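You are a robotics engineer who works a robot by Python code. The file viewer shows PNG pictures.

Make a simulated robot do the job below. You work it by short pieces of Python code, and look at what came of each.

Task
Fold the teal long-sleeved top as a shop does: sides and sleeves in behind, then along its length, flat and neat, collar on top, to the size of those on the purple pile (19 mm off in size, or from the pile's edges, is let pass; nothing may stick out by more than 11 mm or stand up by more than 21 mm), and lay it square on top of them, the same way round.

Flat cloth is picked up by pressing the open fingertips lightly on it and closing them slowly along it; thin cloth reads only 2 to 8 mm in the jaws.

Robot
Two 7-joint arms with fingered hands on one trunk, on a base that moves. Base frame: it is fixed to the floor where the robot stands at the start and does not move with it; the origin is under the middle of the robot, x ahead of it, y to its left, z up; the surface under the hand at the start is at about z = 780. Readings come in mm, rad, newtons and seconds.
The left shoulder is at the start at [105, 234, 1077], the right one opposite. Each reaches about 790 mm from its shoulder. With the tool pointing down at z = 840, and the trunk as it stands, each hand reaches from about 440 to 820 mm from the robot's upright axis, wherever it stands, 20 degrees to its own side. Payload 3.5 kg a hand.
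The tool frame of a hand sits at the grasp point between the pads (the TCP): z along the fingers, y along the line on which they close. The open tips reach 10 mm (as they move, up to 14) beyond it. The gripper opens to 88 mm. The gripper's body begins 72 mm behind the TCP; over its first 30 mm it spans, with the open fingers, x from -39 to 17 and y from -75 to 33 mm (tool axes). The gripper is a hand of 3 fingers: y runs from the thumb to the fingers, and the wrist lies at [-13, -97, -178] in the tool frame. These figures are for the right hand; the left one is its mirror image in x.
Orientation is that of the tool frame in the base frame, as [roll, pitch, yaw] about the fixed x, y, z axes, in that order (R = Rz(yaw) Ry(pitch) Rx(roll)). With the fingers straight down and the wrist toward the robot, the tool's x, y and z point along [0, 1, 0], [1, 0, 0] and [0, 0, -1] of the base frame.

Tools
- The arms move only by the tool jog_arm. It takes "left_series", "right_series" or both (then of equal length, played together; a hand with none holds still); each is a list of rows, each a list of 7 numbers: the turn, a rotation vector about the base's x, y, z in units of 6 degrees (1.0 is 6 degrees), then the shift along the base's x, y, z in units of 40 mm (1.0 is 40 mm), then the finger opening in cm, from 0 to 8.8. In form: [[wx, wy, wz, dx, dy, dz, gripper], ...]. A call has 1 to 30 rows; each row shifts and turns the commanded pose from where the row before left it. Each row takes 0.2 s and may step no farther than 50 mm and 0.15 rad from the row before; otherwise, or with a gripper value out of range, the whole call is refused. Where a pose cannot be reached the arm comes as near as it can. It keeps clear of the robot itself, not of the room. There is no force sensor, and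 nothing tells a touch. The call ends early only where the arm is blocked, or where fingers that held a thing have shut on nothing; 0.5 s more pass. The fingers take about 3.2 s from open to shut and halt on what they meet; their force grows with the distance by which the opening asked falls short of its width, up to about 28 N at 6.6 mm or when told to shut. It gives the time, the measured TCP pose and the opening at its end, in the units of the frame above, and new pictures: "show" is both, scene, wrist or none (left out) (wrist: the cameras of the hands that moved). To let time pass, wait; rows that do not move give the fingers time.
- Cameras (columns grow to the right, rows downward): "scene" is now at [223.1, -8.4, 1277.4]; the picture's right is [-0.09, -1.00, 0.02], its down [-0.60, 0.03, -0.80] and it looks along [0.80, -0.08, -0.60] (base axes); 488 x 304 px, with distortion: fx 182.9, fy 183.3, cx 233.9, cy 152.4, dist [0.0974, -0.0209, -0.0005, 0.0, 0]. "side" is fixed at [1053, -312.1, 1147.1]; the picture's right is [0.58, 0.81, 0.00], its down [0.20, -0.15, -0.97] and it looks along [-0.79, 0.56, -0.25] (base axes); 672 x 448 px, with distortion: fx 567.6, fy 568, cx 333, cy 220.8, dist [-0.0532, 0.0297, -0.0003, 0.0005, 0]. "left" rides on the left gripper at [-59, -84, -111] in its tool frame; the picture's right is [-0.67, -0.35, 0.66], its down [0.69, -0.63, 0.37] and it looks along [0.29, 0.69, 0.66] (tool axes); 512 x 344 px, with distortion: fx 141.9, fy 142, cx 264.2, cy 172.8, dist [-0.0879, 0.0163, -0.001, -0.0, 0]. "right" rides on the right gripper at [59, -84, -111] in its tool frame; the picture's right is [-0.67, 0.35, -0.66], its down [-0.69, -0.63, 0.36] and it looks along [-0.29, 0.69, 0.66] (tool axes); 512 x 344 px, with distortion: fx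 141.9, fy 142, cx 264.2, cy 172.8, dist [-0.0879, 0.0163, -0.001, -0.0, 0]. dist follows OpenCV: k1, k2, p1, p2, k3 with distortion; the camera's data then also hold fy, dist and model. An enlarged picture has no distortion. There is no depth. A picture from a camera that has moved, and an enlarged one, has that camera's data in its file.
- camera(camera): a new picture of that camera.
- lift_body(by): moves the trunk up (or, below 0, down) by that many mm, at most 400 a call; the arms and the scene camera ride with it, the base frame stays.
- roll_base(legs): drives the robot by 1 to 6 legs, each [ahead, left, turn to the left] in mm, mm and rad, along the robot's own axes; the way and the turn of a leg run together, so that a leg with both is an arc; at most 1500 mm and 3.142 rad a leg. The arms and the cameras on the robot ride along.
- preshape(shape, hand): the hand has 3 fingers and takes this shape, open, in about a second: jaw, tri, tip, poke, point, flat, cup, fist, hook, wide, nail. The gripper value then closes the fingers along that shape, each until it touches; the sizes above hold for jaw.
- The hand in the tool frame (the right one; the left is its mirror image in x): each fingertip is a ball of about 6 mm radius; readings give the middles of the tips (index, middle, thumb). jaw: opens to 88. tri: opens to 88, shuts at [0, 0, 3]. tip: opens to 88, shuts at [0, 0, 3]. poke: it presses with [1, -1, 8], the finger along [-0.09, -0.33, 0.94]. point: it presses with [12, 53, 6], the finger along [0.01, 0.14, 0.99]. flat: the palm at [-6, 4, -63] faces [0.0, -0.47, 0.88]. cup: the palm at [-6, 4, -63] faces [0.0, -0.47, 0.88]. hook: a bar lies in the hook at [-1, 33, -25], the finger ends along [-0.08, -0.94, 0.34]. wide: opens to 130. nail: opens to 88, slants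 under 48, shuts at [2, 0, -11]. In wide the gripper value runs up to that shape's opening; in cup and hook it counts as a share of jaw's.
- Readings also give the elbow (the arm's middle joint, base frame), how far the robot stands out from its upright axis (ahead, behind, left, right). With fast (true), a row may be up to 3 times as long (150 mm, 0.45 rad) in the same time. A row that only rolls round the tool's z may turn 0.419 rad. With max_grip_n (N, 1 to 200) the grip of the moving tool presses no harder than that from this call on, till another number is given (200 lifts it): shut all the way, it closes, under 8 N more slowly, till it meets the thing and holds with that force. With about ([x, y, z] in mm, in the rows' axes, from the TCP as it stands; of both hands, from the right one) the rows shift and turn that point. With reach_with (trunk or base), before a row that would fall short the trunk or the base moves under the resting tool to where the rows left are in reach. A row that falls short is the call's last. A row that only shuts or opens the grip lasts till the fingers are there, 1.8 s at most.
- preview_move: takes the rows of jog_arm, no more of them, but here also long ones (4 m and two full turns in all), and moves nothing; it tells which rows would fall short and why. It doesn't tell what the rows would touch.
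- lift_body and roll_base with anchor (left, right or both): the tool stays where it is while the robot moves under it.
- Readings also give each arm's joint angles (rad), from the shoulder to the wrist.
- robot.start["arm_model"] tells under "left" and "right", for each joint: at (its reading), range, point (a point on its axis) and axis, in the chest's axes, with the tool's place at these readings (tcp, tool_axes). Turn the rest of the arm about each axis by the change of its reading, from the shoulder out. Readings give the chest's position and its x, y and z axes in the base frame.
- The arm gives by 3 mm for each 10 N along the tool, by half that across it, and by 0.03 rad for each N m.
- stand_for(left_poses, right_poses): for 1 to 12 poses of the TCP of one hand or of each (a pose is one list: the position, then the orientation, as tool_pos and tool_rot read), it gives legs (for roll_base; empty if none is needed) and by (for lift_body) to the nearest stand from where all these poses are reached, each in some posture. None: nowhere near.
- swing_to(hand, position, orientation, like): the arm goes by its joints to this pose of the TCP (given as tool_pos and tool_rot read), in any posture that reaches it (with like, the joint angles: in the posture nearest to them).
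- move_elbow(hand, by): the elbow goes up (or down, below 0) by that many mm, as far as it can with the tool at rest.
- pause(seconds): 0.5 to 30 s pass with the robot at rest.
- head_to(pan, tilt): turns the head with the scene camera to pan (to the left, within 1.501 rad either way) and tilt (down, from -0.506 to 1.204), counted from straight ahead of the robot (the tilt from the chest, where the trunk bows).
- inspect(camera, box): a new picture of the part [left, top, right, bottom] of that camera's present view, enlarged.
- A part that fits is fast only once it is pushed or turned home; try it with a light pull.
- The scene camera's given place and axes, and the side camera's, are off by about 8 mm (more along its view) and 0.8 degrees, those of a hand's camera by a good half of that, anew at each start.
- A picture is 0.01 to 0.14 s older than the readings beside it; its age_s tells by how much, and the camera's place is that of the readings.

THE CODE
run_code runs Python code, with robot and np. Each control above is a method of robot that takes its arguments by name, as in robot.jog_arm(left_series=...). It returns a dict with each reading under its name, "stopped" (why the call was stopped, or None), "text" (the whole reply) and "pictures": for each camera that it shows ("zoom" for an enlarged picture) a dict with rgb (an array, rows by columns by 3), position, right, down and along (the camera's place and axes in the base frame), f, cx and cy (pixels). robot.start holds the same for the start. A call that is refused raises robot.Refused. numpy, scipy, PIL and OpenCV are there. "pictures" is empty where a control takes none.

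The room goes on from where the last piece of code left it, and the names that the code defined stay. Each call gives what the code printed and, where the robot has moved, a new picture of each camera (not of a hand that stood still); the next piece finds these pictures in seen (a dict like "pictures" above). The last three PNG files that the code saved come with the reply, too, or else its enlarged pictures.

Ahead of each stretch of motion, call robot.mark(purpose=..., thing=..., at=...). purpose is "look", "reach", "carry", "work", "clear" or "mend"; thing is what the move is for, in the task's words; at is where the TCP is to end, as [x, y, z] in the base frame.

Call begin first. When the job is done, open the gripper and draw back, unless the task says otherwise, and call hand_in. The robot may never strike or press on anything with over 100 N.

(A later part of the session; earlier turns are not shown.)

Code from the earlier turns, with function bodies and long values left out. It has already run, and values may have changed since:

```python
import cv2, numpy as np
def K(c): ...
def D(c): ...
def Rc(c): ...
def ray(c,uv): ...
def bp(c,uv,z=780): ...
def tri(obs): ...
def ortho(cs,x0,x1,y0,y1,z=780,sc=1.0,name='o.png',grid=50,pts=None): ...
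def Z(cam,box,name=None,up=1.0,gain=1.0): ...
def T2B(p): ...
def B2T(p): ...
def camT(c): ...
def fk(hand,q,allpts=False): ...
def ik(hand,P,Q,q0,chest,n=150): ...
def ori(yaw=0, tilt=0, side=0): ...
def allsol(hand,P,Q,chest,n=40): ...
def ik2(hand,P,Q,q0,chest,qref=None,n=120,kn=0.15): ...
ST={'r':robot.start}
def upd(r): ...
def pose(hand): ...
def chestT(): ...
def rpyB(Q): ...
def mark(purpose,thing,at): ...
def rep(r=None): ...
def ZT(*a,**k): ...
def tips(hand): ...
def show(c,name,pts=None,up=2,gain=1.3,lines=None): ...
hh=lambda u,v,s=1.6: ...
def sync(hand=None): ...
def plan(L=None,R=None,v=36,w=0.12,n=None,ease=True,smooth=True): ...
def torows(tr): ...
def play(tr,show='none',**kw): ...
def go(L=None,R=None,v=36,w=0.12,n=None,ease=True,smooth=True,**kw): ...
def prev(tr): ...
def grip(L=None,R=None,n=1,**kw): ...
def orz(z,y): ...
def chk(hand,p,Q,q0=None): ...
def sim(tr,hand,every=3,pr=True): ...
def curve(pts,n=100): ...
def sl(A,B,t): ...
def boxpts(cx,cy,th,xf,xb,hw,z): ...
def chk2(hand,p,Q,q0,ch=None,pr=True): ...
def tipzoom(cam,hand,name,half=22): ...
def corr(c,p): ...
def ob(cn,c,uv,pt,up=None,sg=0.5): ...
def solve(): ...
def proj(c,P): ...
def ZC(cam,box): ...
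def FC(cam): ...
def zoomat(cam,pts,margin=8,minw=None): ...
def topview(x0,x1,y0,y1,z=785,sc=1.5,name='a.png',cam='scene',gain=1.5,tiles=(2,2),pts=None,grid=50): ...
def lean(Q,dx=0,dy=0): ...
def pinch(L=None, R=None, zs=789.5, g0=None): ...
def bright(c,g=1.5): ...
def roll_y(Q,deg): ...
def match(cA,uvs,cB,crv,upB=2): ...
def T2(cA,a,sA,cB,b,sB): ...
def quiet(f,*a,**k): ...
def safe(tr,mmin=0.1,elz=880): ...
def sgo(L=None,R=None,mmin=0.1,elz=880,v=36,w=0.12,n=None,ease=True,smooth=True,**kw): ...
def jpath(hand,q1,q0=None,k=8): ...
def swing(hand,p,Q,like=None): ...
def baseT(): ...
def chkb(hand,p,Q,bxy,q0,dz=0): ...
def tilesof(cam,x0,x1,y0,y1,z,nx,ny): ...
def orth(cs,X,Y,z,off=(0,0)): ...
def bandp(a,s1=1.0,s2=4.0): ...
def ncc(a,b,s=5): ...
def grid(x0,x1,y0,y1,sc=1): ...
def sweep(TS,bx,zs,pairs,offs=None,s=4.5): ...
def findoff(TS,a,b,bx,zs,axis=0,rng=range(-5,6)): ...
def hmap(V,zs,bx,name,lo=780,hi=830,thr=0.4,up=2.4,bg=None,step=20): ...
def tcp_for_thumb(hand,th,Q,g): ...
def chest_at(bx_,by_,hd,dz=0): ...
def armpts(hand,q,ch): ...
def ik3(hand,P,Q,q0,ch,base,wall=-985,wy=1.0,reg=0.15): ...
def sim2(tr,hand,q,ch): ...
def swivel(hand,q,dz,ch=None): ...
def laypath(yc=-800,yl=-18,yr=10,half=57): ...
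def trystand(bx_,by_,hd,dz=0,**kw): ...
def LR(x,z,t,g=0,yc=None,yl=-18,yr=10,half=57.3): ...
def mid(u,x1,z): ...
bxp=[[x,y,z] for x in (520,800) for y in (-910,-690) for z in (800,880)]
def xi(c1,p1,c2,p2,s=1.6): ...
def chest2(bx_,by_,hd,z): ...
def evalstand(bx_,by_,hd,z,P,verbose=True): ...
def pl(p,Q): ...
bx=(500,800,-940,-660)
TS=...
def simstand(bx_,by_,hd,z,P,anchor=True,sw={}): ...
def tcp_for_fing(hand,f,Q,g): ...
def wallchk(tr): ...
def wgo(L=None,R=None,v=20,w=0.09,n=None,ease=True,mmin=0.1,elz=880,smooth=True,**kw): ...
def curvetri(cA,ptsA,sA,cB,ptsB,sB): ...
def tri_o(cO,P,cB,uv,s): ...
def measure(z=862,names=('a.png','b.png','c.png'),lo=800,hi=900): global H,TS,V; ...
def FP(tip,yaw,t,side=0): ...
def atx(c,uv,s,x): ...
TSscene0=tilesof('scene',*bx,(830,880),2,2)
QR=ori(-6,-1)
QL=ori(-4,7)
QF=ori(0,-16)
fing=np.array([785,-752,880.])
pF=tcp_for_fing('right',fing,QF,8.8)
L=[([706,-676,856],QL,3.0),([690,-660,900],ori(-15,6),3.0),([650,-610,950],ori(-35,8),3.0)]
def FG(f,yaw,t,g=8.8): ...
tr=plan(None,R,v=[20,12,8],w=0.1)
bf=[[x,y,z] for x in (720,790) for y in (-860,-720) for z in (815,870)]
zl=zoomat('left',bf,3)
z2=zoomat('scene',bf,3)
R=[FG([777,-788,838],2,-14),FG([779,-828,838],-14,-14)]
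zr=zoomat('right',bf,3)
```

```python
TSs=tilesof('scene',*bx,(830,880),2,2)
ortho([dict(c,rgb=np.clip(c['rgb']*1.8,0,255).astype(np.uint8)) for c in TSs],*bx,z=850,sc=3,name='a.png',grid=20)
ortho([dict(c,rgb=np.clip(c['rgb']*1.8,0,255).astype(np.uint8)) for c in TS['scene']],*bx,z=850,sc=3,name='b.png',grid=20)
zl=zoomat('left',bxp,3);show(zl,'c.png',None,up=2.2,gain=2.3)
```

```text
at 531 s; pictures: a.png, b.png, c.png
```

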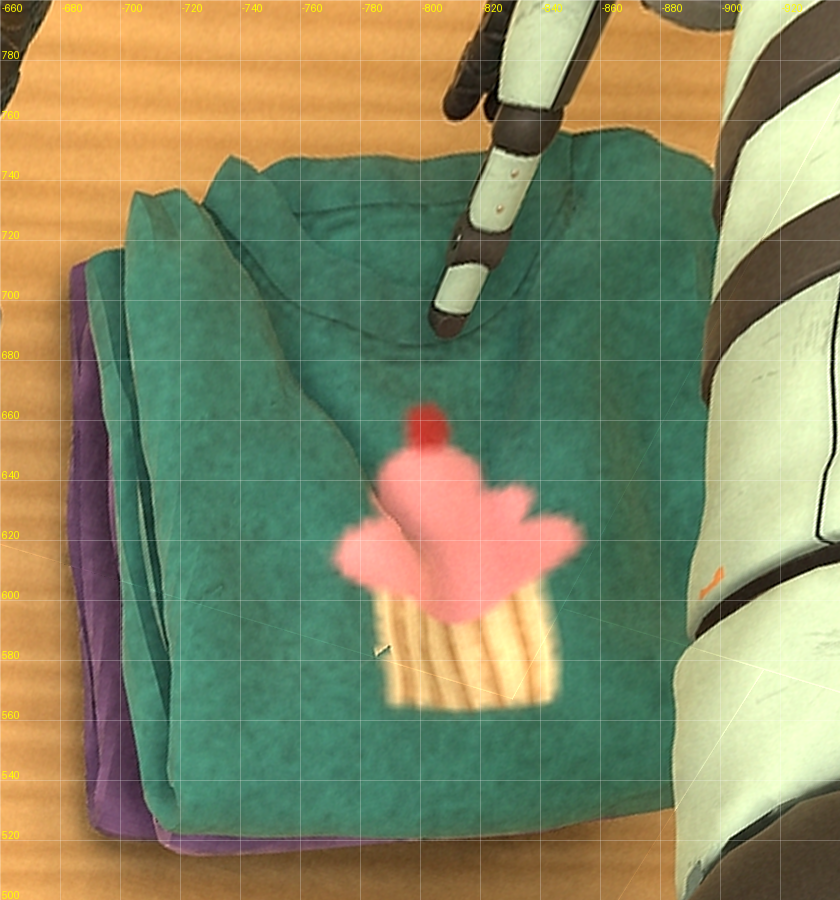

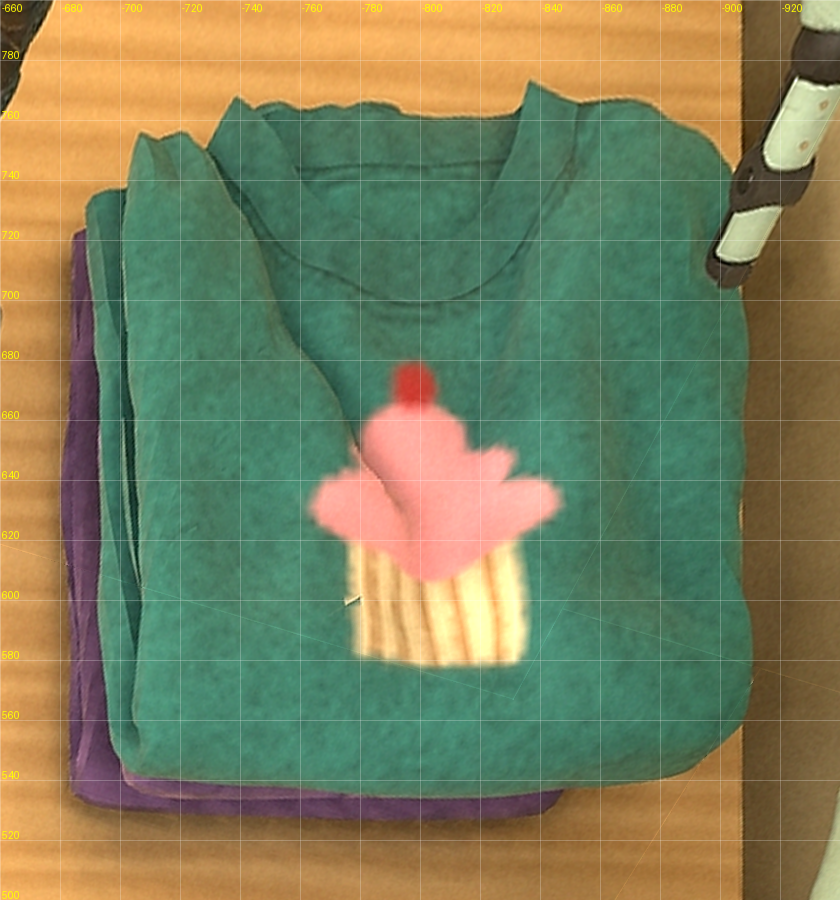

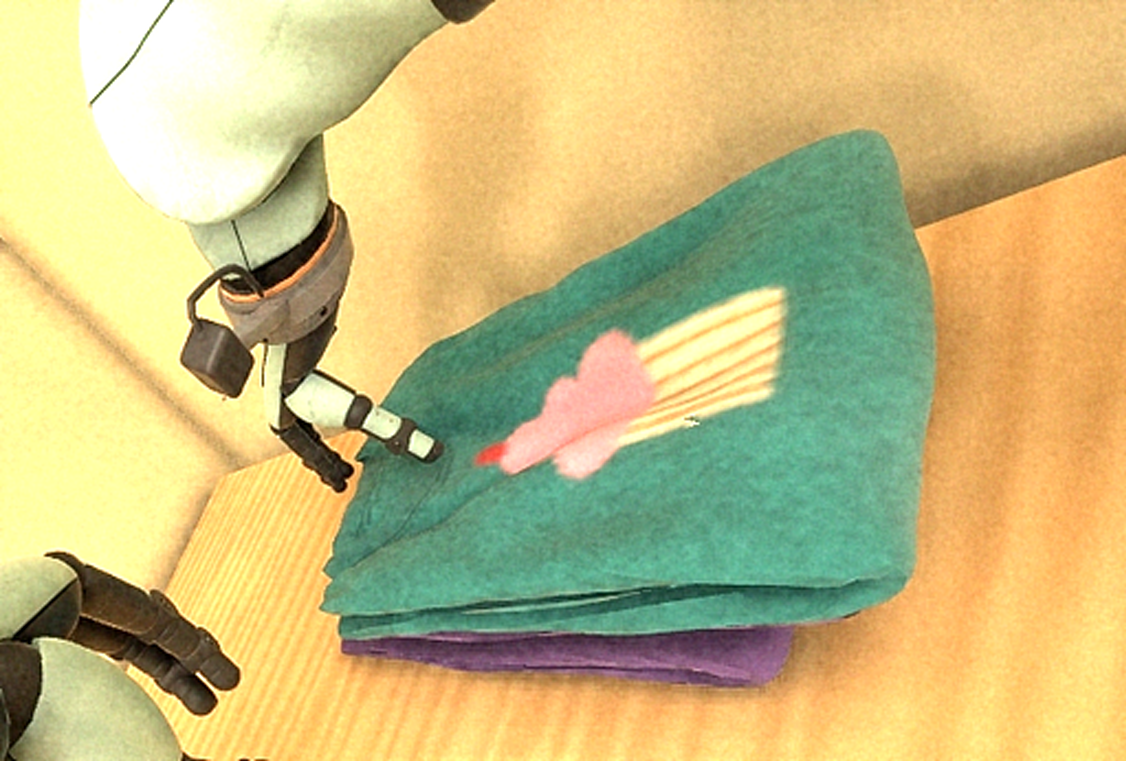

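```python
mark('mend','purple pile',[560,-870,857])
R=[FG([782,-828,885],-12,-11),([690,-850,935],ori(-4,0),8.8),([600,-878,955],ori(2,8),8.8)]
L=[([640,-630,955],ori(-33,8),4.6),([620,-665,955],ori(-28,8),6.6),([595,-700,955],ori(-22,8),8.8)]
wgo(L,R,v=[12,22,24],w=0.09,elz=870)
bx=(490,790,-940,-660)
measure()
```

```text
right elbow y -875 wrist y -895
left max ep 0.0 er 0.000 min margin 0.65 min elbow z 1162 end q [ 1.48  0.25 -1.41  1.54  1.07 -1.6   2.01] el [ 514. -360. 1162.]
right max ep 0.0 er 0.000 min margin 0.62 min elbow z 959 end q [ 0.44  0.42  0.13  1.88  1.06 -1.76  0.49] el [ 241. -875.  959.]
rows 13 OK
left at [ 595.6 -700.1  954.4] err [ 0.6 -0.1 -0.6] 0.008 w 85.3 t 534.2
right at [ 599.1 -877.9  955.1] err [-0.9  0.1  0.1] 0.004 w 82.6 t 534.2
{'scene': array([ 268., -528., 1402.]), 'left': array([ 476., -719., 1056.]), 'right': array([ 496., -820., 1057.])}
at 534 s; pictures: scene, right, left, side, a.png, b.png, c.png
```

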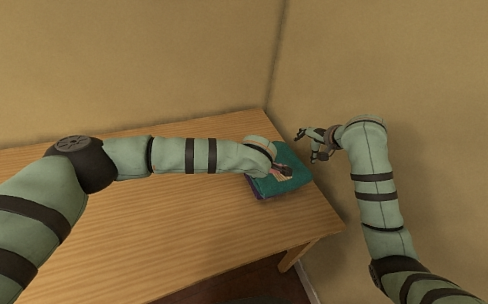

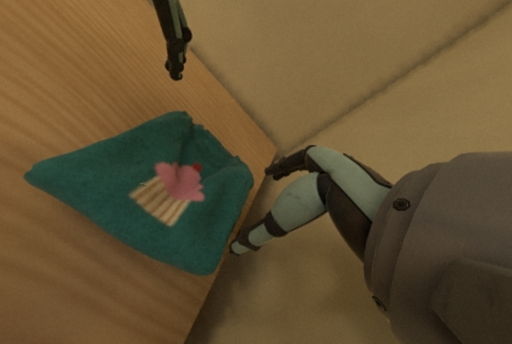

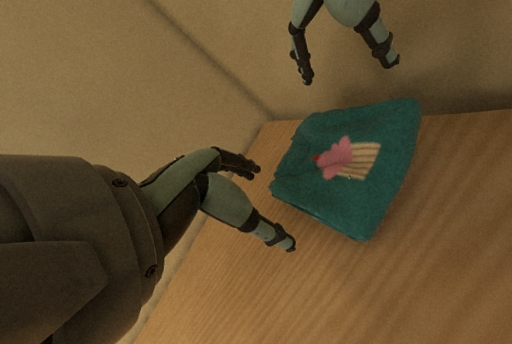

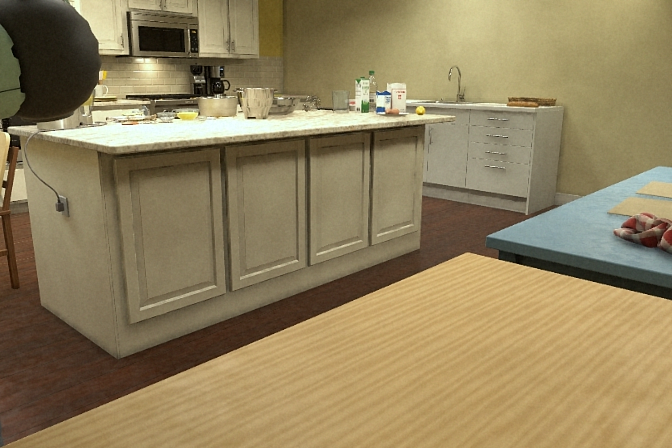

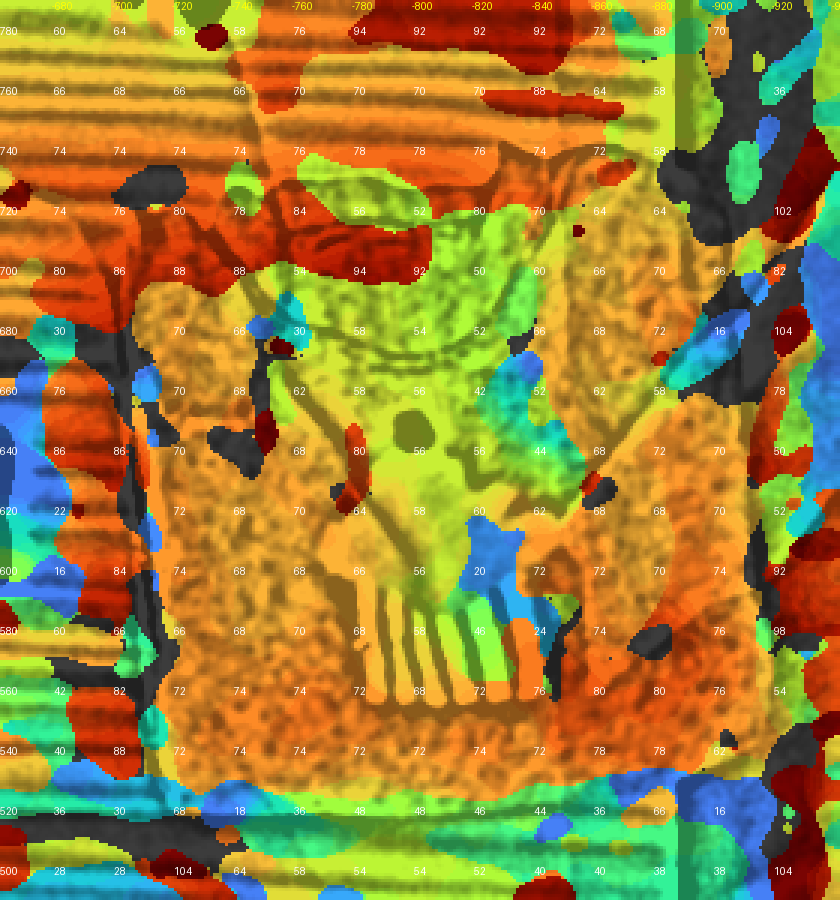

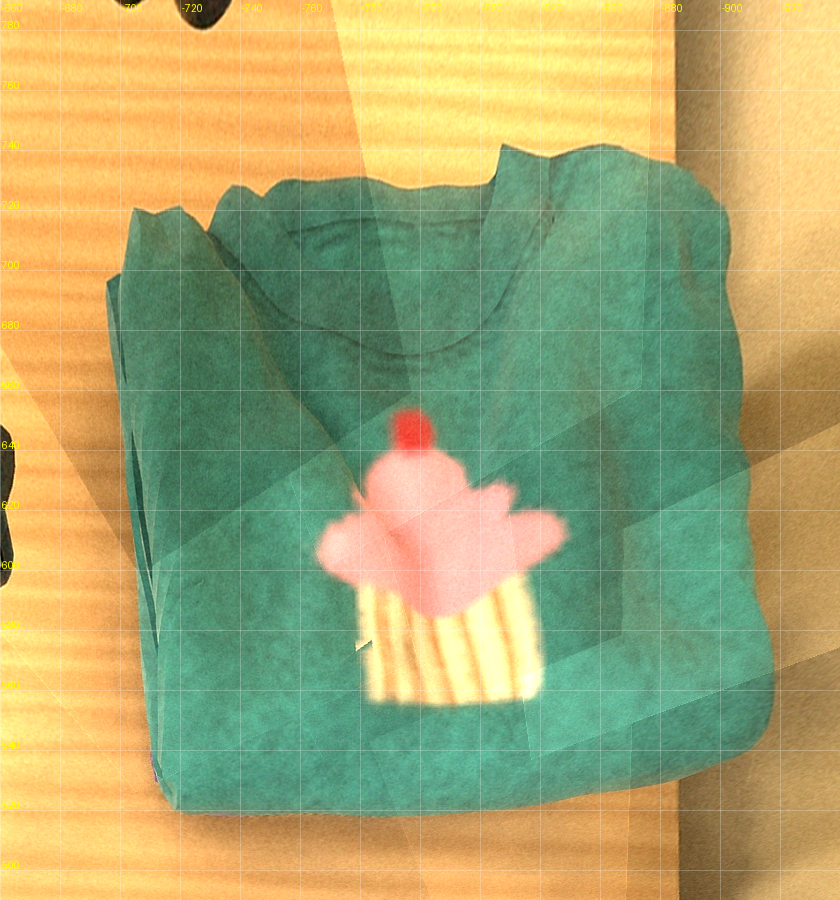

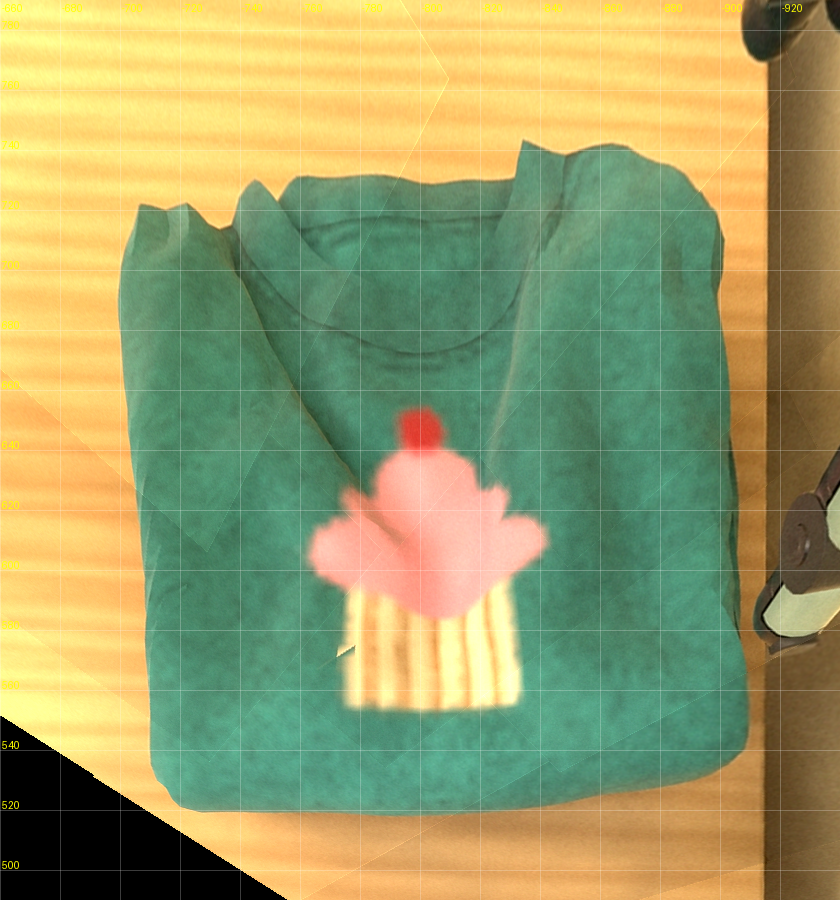

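```python
def TG(hand,th,yaw,t,g=8.8):
    Q=ori(yaw,t);loc=np.array(ST['r'][hand+'_fingertips'][2]);return (np.array(th,float)-Q@loc,Q,g)
print(ST['r']['left_fingertips'],ST['r']['right_fingertips'])
yl,yr=-20,2
L=[TG('left',[500,-725,890],yl,30),TG('left',[500,-742,850],yl,40),TG('left',[506,-744,822],yl,42)]
R=[TG('right',[508,-870,890],yr,30),TG('right',[508,-868,850],yr,40),TG('right',[514,-868,822],yr,42)]
mark('mend','purple pile',TG('right',[550,-855,822],yr,42)[0])
wgo(L,R,v=[22,16,10],w=0.1,elz=870)
rep();print(tips('left'),tips('right'))
bn=[[x,y,z] for x in (500,570) for y in (-915,-690) for z in (780,880)]
z2=zoomat('scene',bn,4);zl=zoomat('left',bn,3);zr=zoomat('right',bn,3)
show(z2,'a.png',None,up=2.2,gain=1.8);show(zl,'b.png',None,up=2.2,gain=2.4);show(zr,'c.png',None,up=2.2,gain=2.2)
print(zl['position'],zr['position'])
```

```text
[[-5.0, 49.1, 1.6], [8.8, 49.1, 4.3], [-0.3, -50.6, 1.4]] [[4.9, 46.7, 3.0], [-8.8, 49.2, 3.2], [-0.3, -51.3, 0.6]]
right elbow y -863 wrist y -894
left max ep 0.0 er 0.000 min margin 0.25 min elbow z 1055 end q [ 1.2  -0.15 -1.77  1.19  0.31 -1.81  2.56] el [ 429. -431. 1055.]
right max ep 0.0 er 0.000 min margin 0.43 min elbow z 912 end q [-0.1   0.32  0.05  1.86  1.03 -0.43 -0.49] el [  80. -827.  918.]
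rows 11 OK
left at [ 541.2 -756.8  856.9] err [ 0.7 -0.5  0. ] 0.007 w 85.3 t 537.5
right at [ 551.7 -865.3  856.9] err [-0.   1.1  0.1] 0.005 w 82.6 t 537.5
t 537.5 stopped None
left [ 541.2 -756.8  856.9] y [ 0.7  -0.26  0.67] z [ 0.63 -0.22 -0.75] w 85.3 q [ 1.13 -0.14 -1.69  1.19  0.22 -1.79  2.48] el [ 425. -422. 1041.]
right [ 551.7 -865.3  856.9] y [0.74 0.02 0.67] z [ 0.67  0.02 -0.74] w 82.6 q [-0.1   0.28  0.08  1.87  1.04 -0.47 -0.52] el [  81. -815.  916.]
[[ 574.89 -774.48  888.41]
 [ 581.29 -762.1   886.48]
 [ 506.63 -744.31  822.13]] [[ 588.27 -859.31  885.87]
 [ 590.68 -872.95  887.38]
 [ 513.93 -866.7   822.18]]
[ 386.26 -767.57  881.94] [ 410.21 -808.61  884.9 ]
at 537 s; pictures: scene, right, left, side, a.png, b.png, c.png
```

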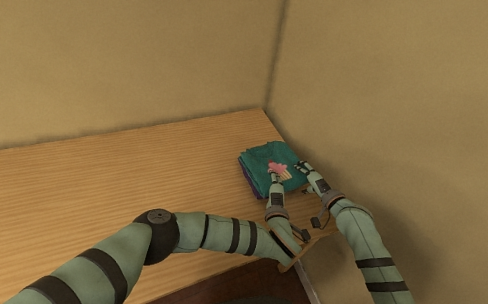

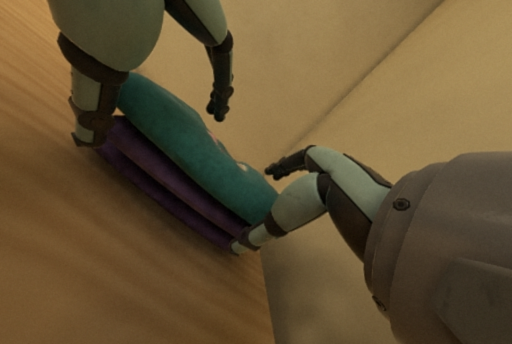

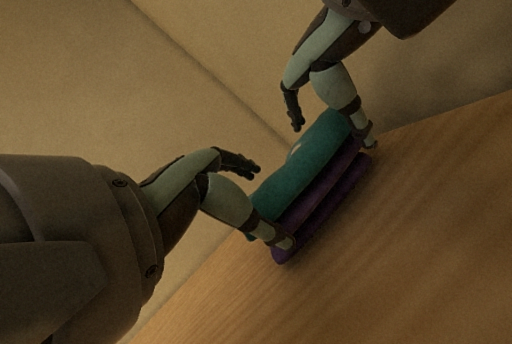

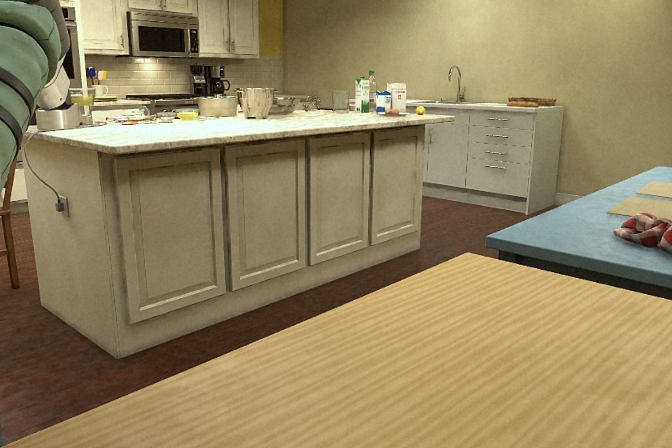

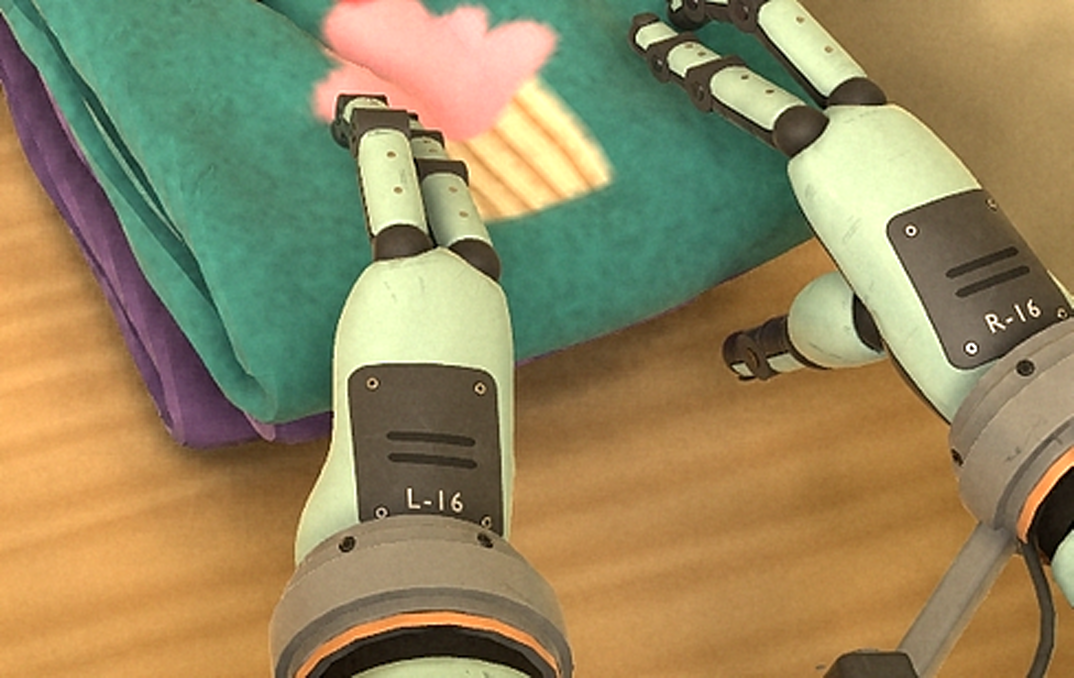

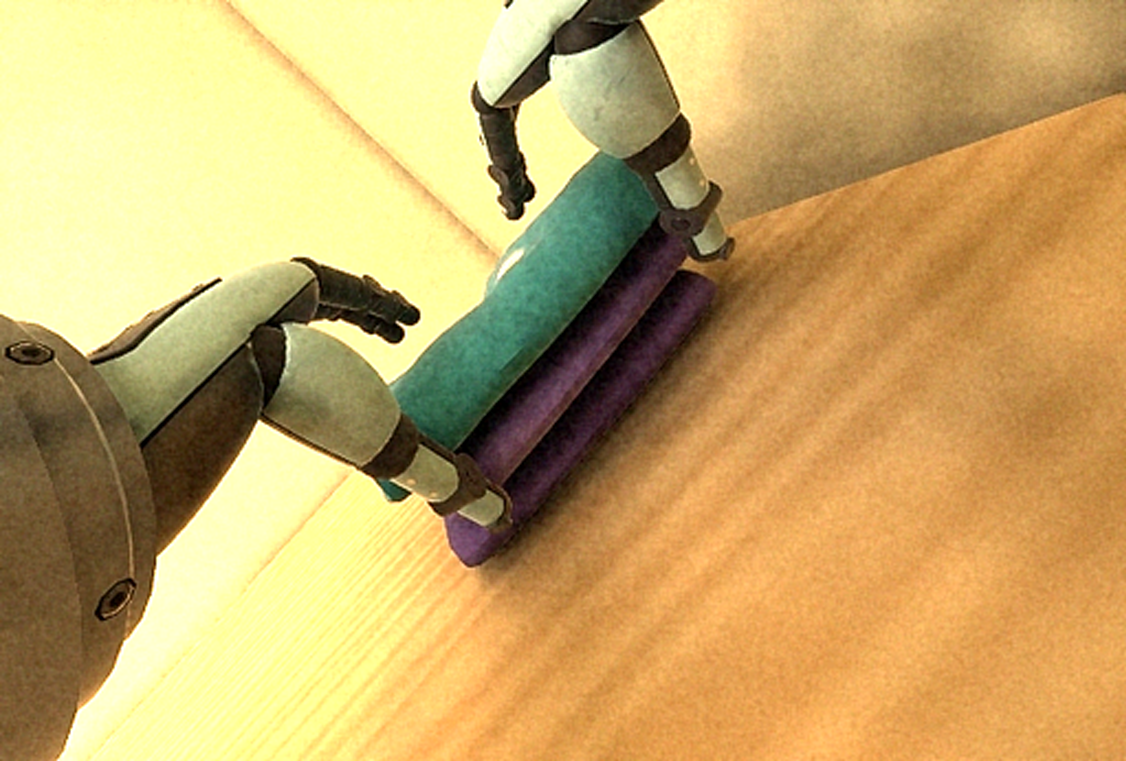

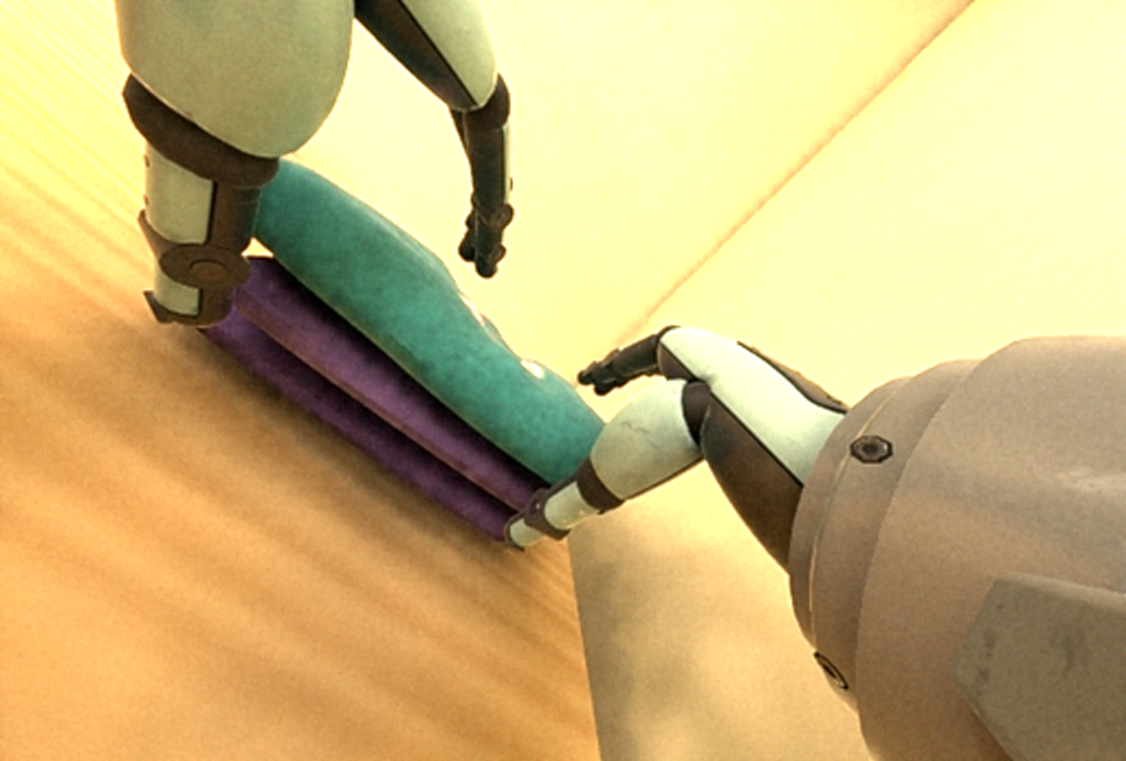

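```python
L=[TG('left',[525,-745,822],yl,42),TG('left',[535,-738,822],yl,42)]
R=[TG('right',[534,-870,822],yr,42),TG('right',[540,-863,822],yr,42)]
wgo(L,R,v=[6,3],w=0.1,elz=870,smooth=False)
print(tips('left')[2],tips('right')[2])
def sview(name):
    T_=tilesof('scene',*bx,(830,880),2,2)
    ortho([dict(c,rgb=np.clip(c['rgb']*1.8,0,255).astype(np.uint8)) for c in T_],*bx,z=850,sc=3,name=name,grid=20);return T_
T1=sview('a.png')
ortho([dict(c,rgb=np.clip(c['rgb']*1.8,0,255).astype(np.uint8)) for c in TSscene0],*bx,z=850,sc=3,name='b.png',grid=20)
zl=zoomat('left',bn,3);show(zl,'c.png',None,up=2.2,gain=2.4)
```

```text
right elbow y -824 wrist y -888
left max ep 0.0 er 0.000 min margin 0.27 min elbow z 1040 end q [ 1.12 -0.1  -1.65  1.16  0.13 -1.67  2.42] el [ 430. -413. 1040.]
right max ep 0.0 er 0.000 min margin 0.67 min elbow z 912 end q [-0.01  0.27  0.07  1.79  0.99 -0.46 -0.49] el [ 107. -819.  912.]
rows 9 OK
left at [ 570.  -749.9  856.9] err [0.5 0.3 0. ] 0.007 w 84.5 t 539.6
right at [ 576.8 -860.6  856.5] err [-0.8  0.8 -0.3] 0.005 w 81.0 t 539.6
[ 535.4  -737.47  822.13] [ 540.49 -861.6   822.77]
at 543 s; pictures: scene, right, left, side, a.png, b.png, c.png
```

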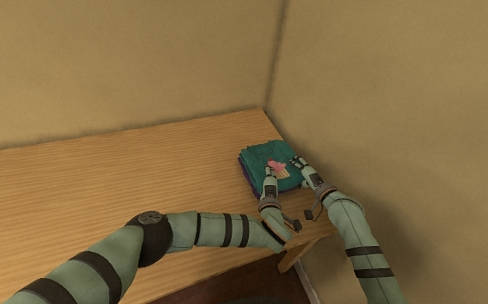

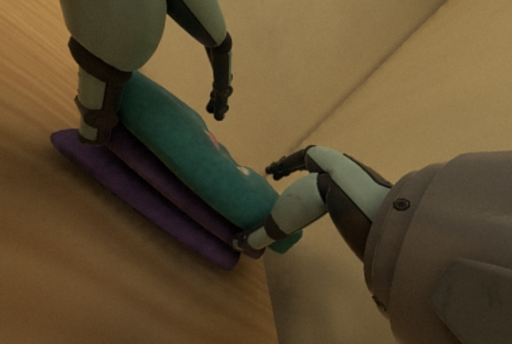

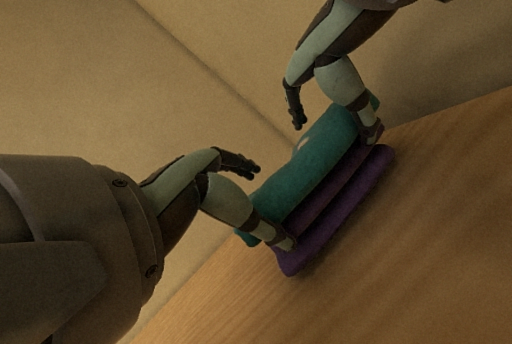

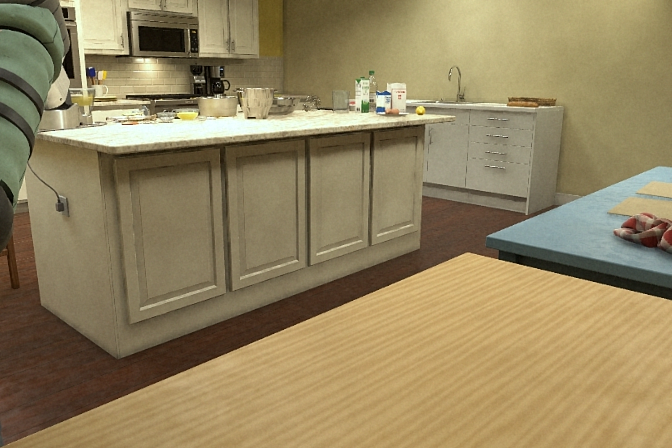

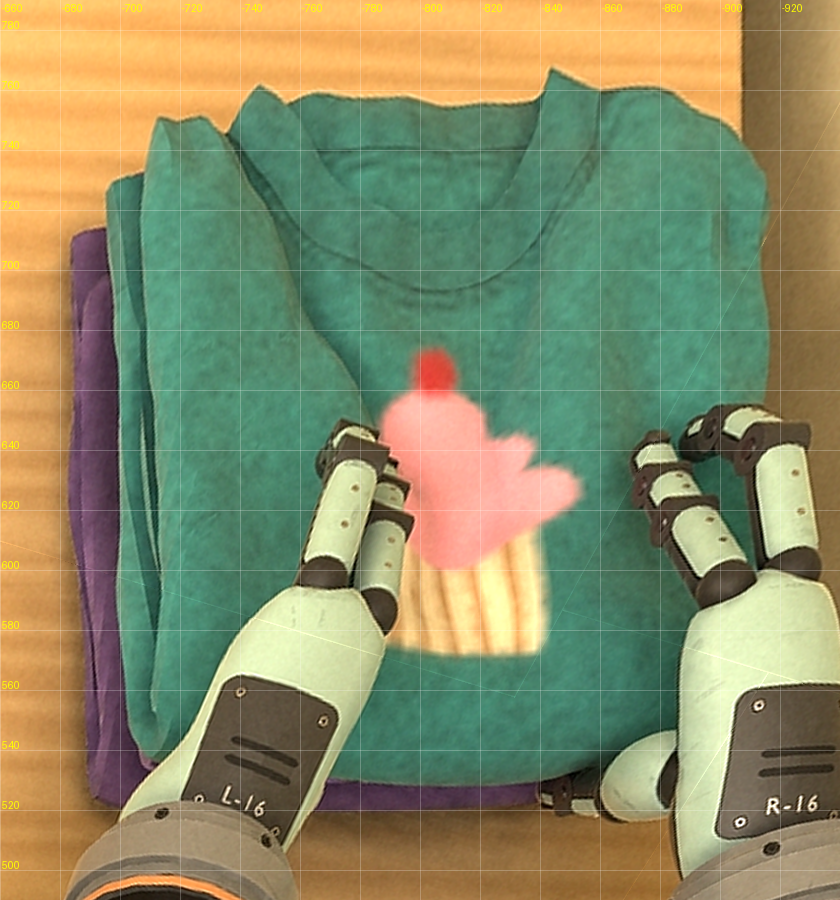

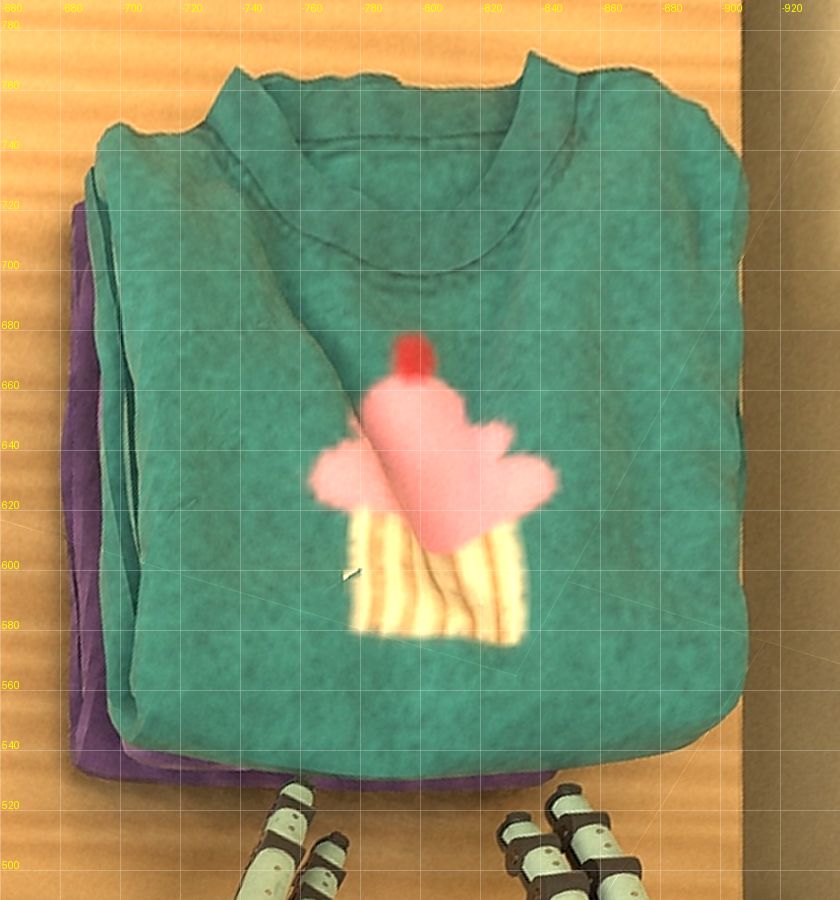

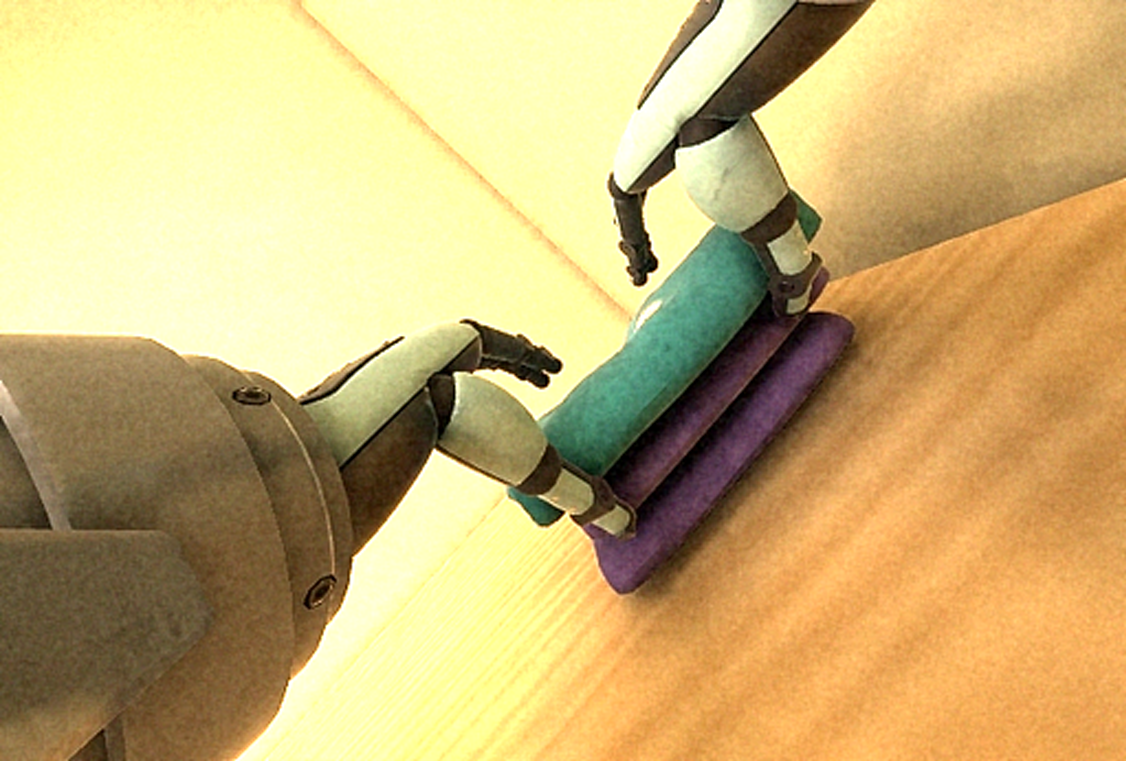

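```python
L=[TG('left',[542.5,-727,822],yl,42)]
R=[TG('right',[548,-852,822],yr,42)]
wgo(L,R,v=2.5,w=0.1,elz=870,smooth=False)
print(tips('left')[2],tips('right')[2])
T1=sview('a.png')
zl=zoomat('left',bn,3);show(zl,'c.png',None,up=2.2,gain=2.4)
```

```text
right elbow y -815 wrist y -880
left max ep 0.0 er 0.000 min margin 0.31 min elbow z 1030 end q [ 1.06 -0.05 -1.58  1.2   0.05 -1.64  2.36] el [ 431. -396. 1030.]
right max ep 0.0 er 0.000 min margin 0.63 min elbow z 910 end q [ 0.    0.23  0.06  1.78  0.95 -0.47 -0.48] el [ 114. -808.  910.]
rows 7 OK
left at [ 577.2 -739.4  857.2] err [ 0.1 -0.2  0.3] 0.007 w 85.3 t 548.3
right at [ 583.2 -850.   856.3] err [-1.1  0.7  0.5] 0.005 w 77.0 t 548.3
[ 542.21 -726.77  822.87] [ 548.84 -850.34  824.51]
at 550 s; pictures: scene, right, left, side, a.png, c.png
```

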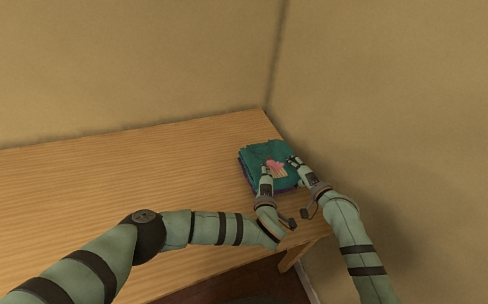

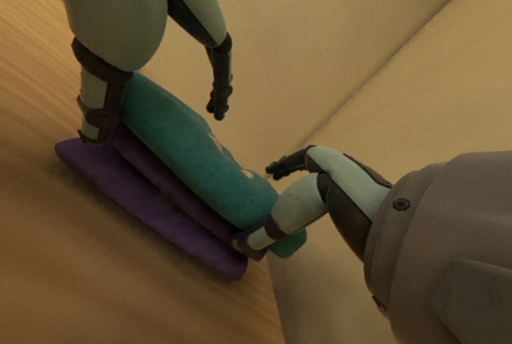

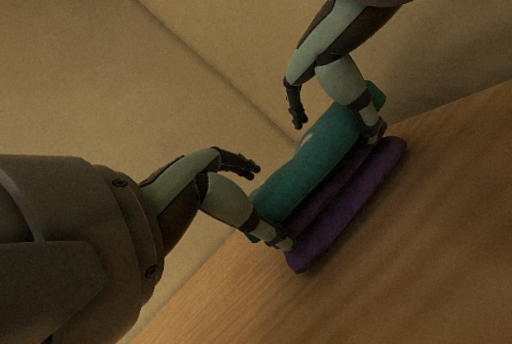

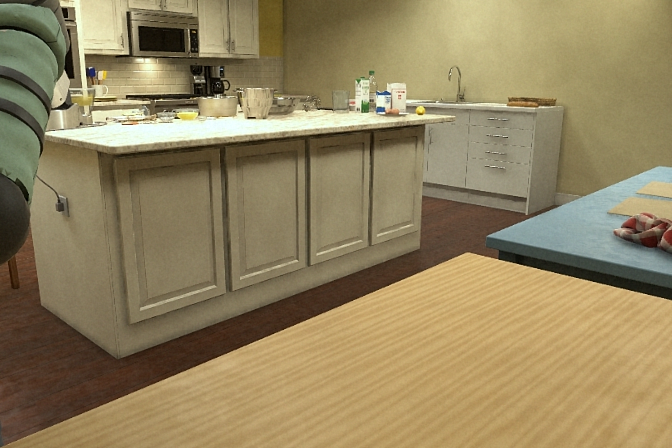

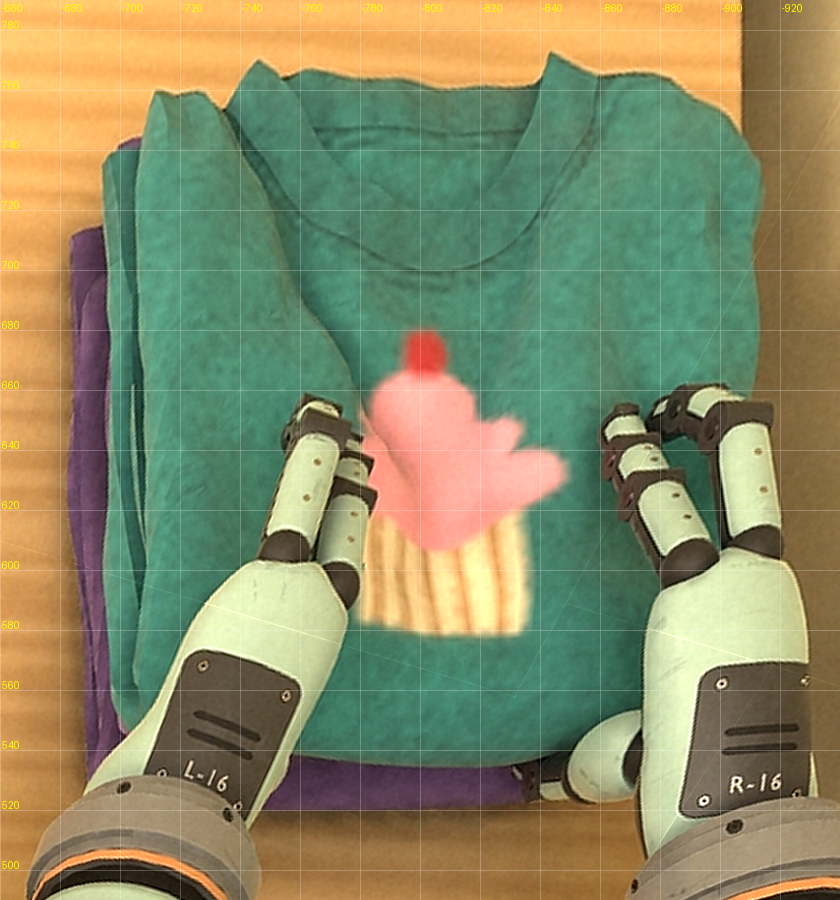

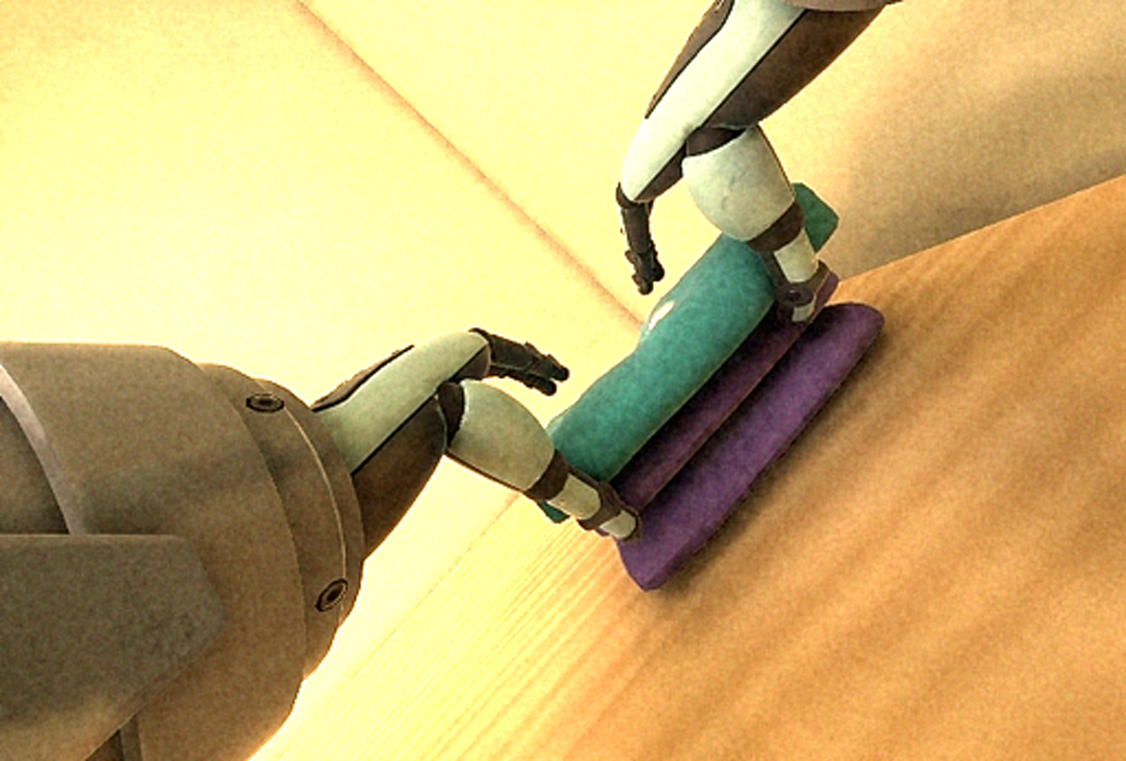

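```python
QR=ori(-9,5)
mark('mend','purple pile',[731,-905,828])
L=[TG('left',[522,-730,824],yl,42),TG('left',[516,-745,848],yl,40),TG('left',[516,-775,849],yl,38),TG('left',[520,-796,849],yl,38),TG('left',[547,-797,849],yl,38)]
R=[TG('right',[528,-853,826],yr,42),TG('right',[520,-872,890],0,36),([660,-912,925],ori(-5,16),4.5),([730,-926,885],QR,1.6),([731,-927,828],QR,1.6)]
wgo(L,R,v=[9,18,26,22,9],w=0.11,elz=870)
rep();print(tips('left'),tips('right'))
T1=sview('a.png')
zr=zoomat('right',[[x,y,z] for x in (680,780) for y in (-935,-720) for z in (820,870)],3);show(zr,'b.png',None,up=2.2,gain=2.1)
```

```text
right elbow y -845 wrist y -922
left max ep 0.0 er 0.000 min margin 0.11 min elbow z 1025 end q [ 1.2  -0.29 -1.51  0.83  0.14 -1.44  2.23] el [ 401. -466. 1063.]
right max ep 0.0 er 0.000 min margin 0.46 min elbow z 908 end q [ 0.81  0.32  0.11  0.85  0.6  -1.02  0.15] el [ 343. -843. 1015.]
rows 22 OK
left at [ 583.6 -809.   881. ] err [-0.5  1.3  0.2] 0.005 w 85.3 t 555.5
right at [ 731.2 -926.2  827.9] err [ 0.2  0.8 -0.1] 0.008 w 17.8 t 555.5
t 555.5 stopped None
left [ 583.6 -809.   881. ] y [ 0.74 -0.27  0.61] z [ 0.58 -0.21 -0.79] w 85.3 q [ 1.26 -0.28 -1.59  0.88  0.25 -1.49  2.3 ] el [ 411. -465. 1073.]
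right [ 731.2 -926.2  827.9] y [ 0.98 -0.16  0.09] z [ 0.09 -0.01 -1.  ] w 17.8 q [ 0.79  0.31  0.13  0.9   0.59 -1.06  0.16] el [ 340. -840. 1010.]
[[ 619.16 -827.38  909.88]
 [ 625.44 -814.97  907.82]
 [ 546.52 -795.53  849.28]] [[ 746.3  -924.35  826.09]
 [ 743.92 -937.64  825.91]
 [ 716.41 -923.18  824.57]]
at 555 s; pictures: scene, right, left, side, a.png, b.png
```

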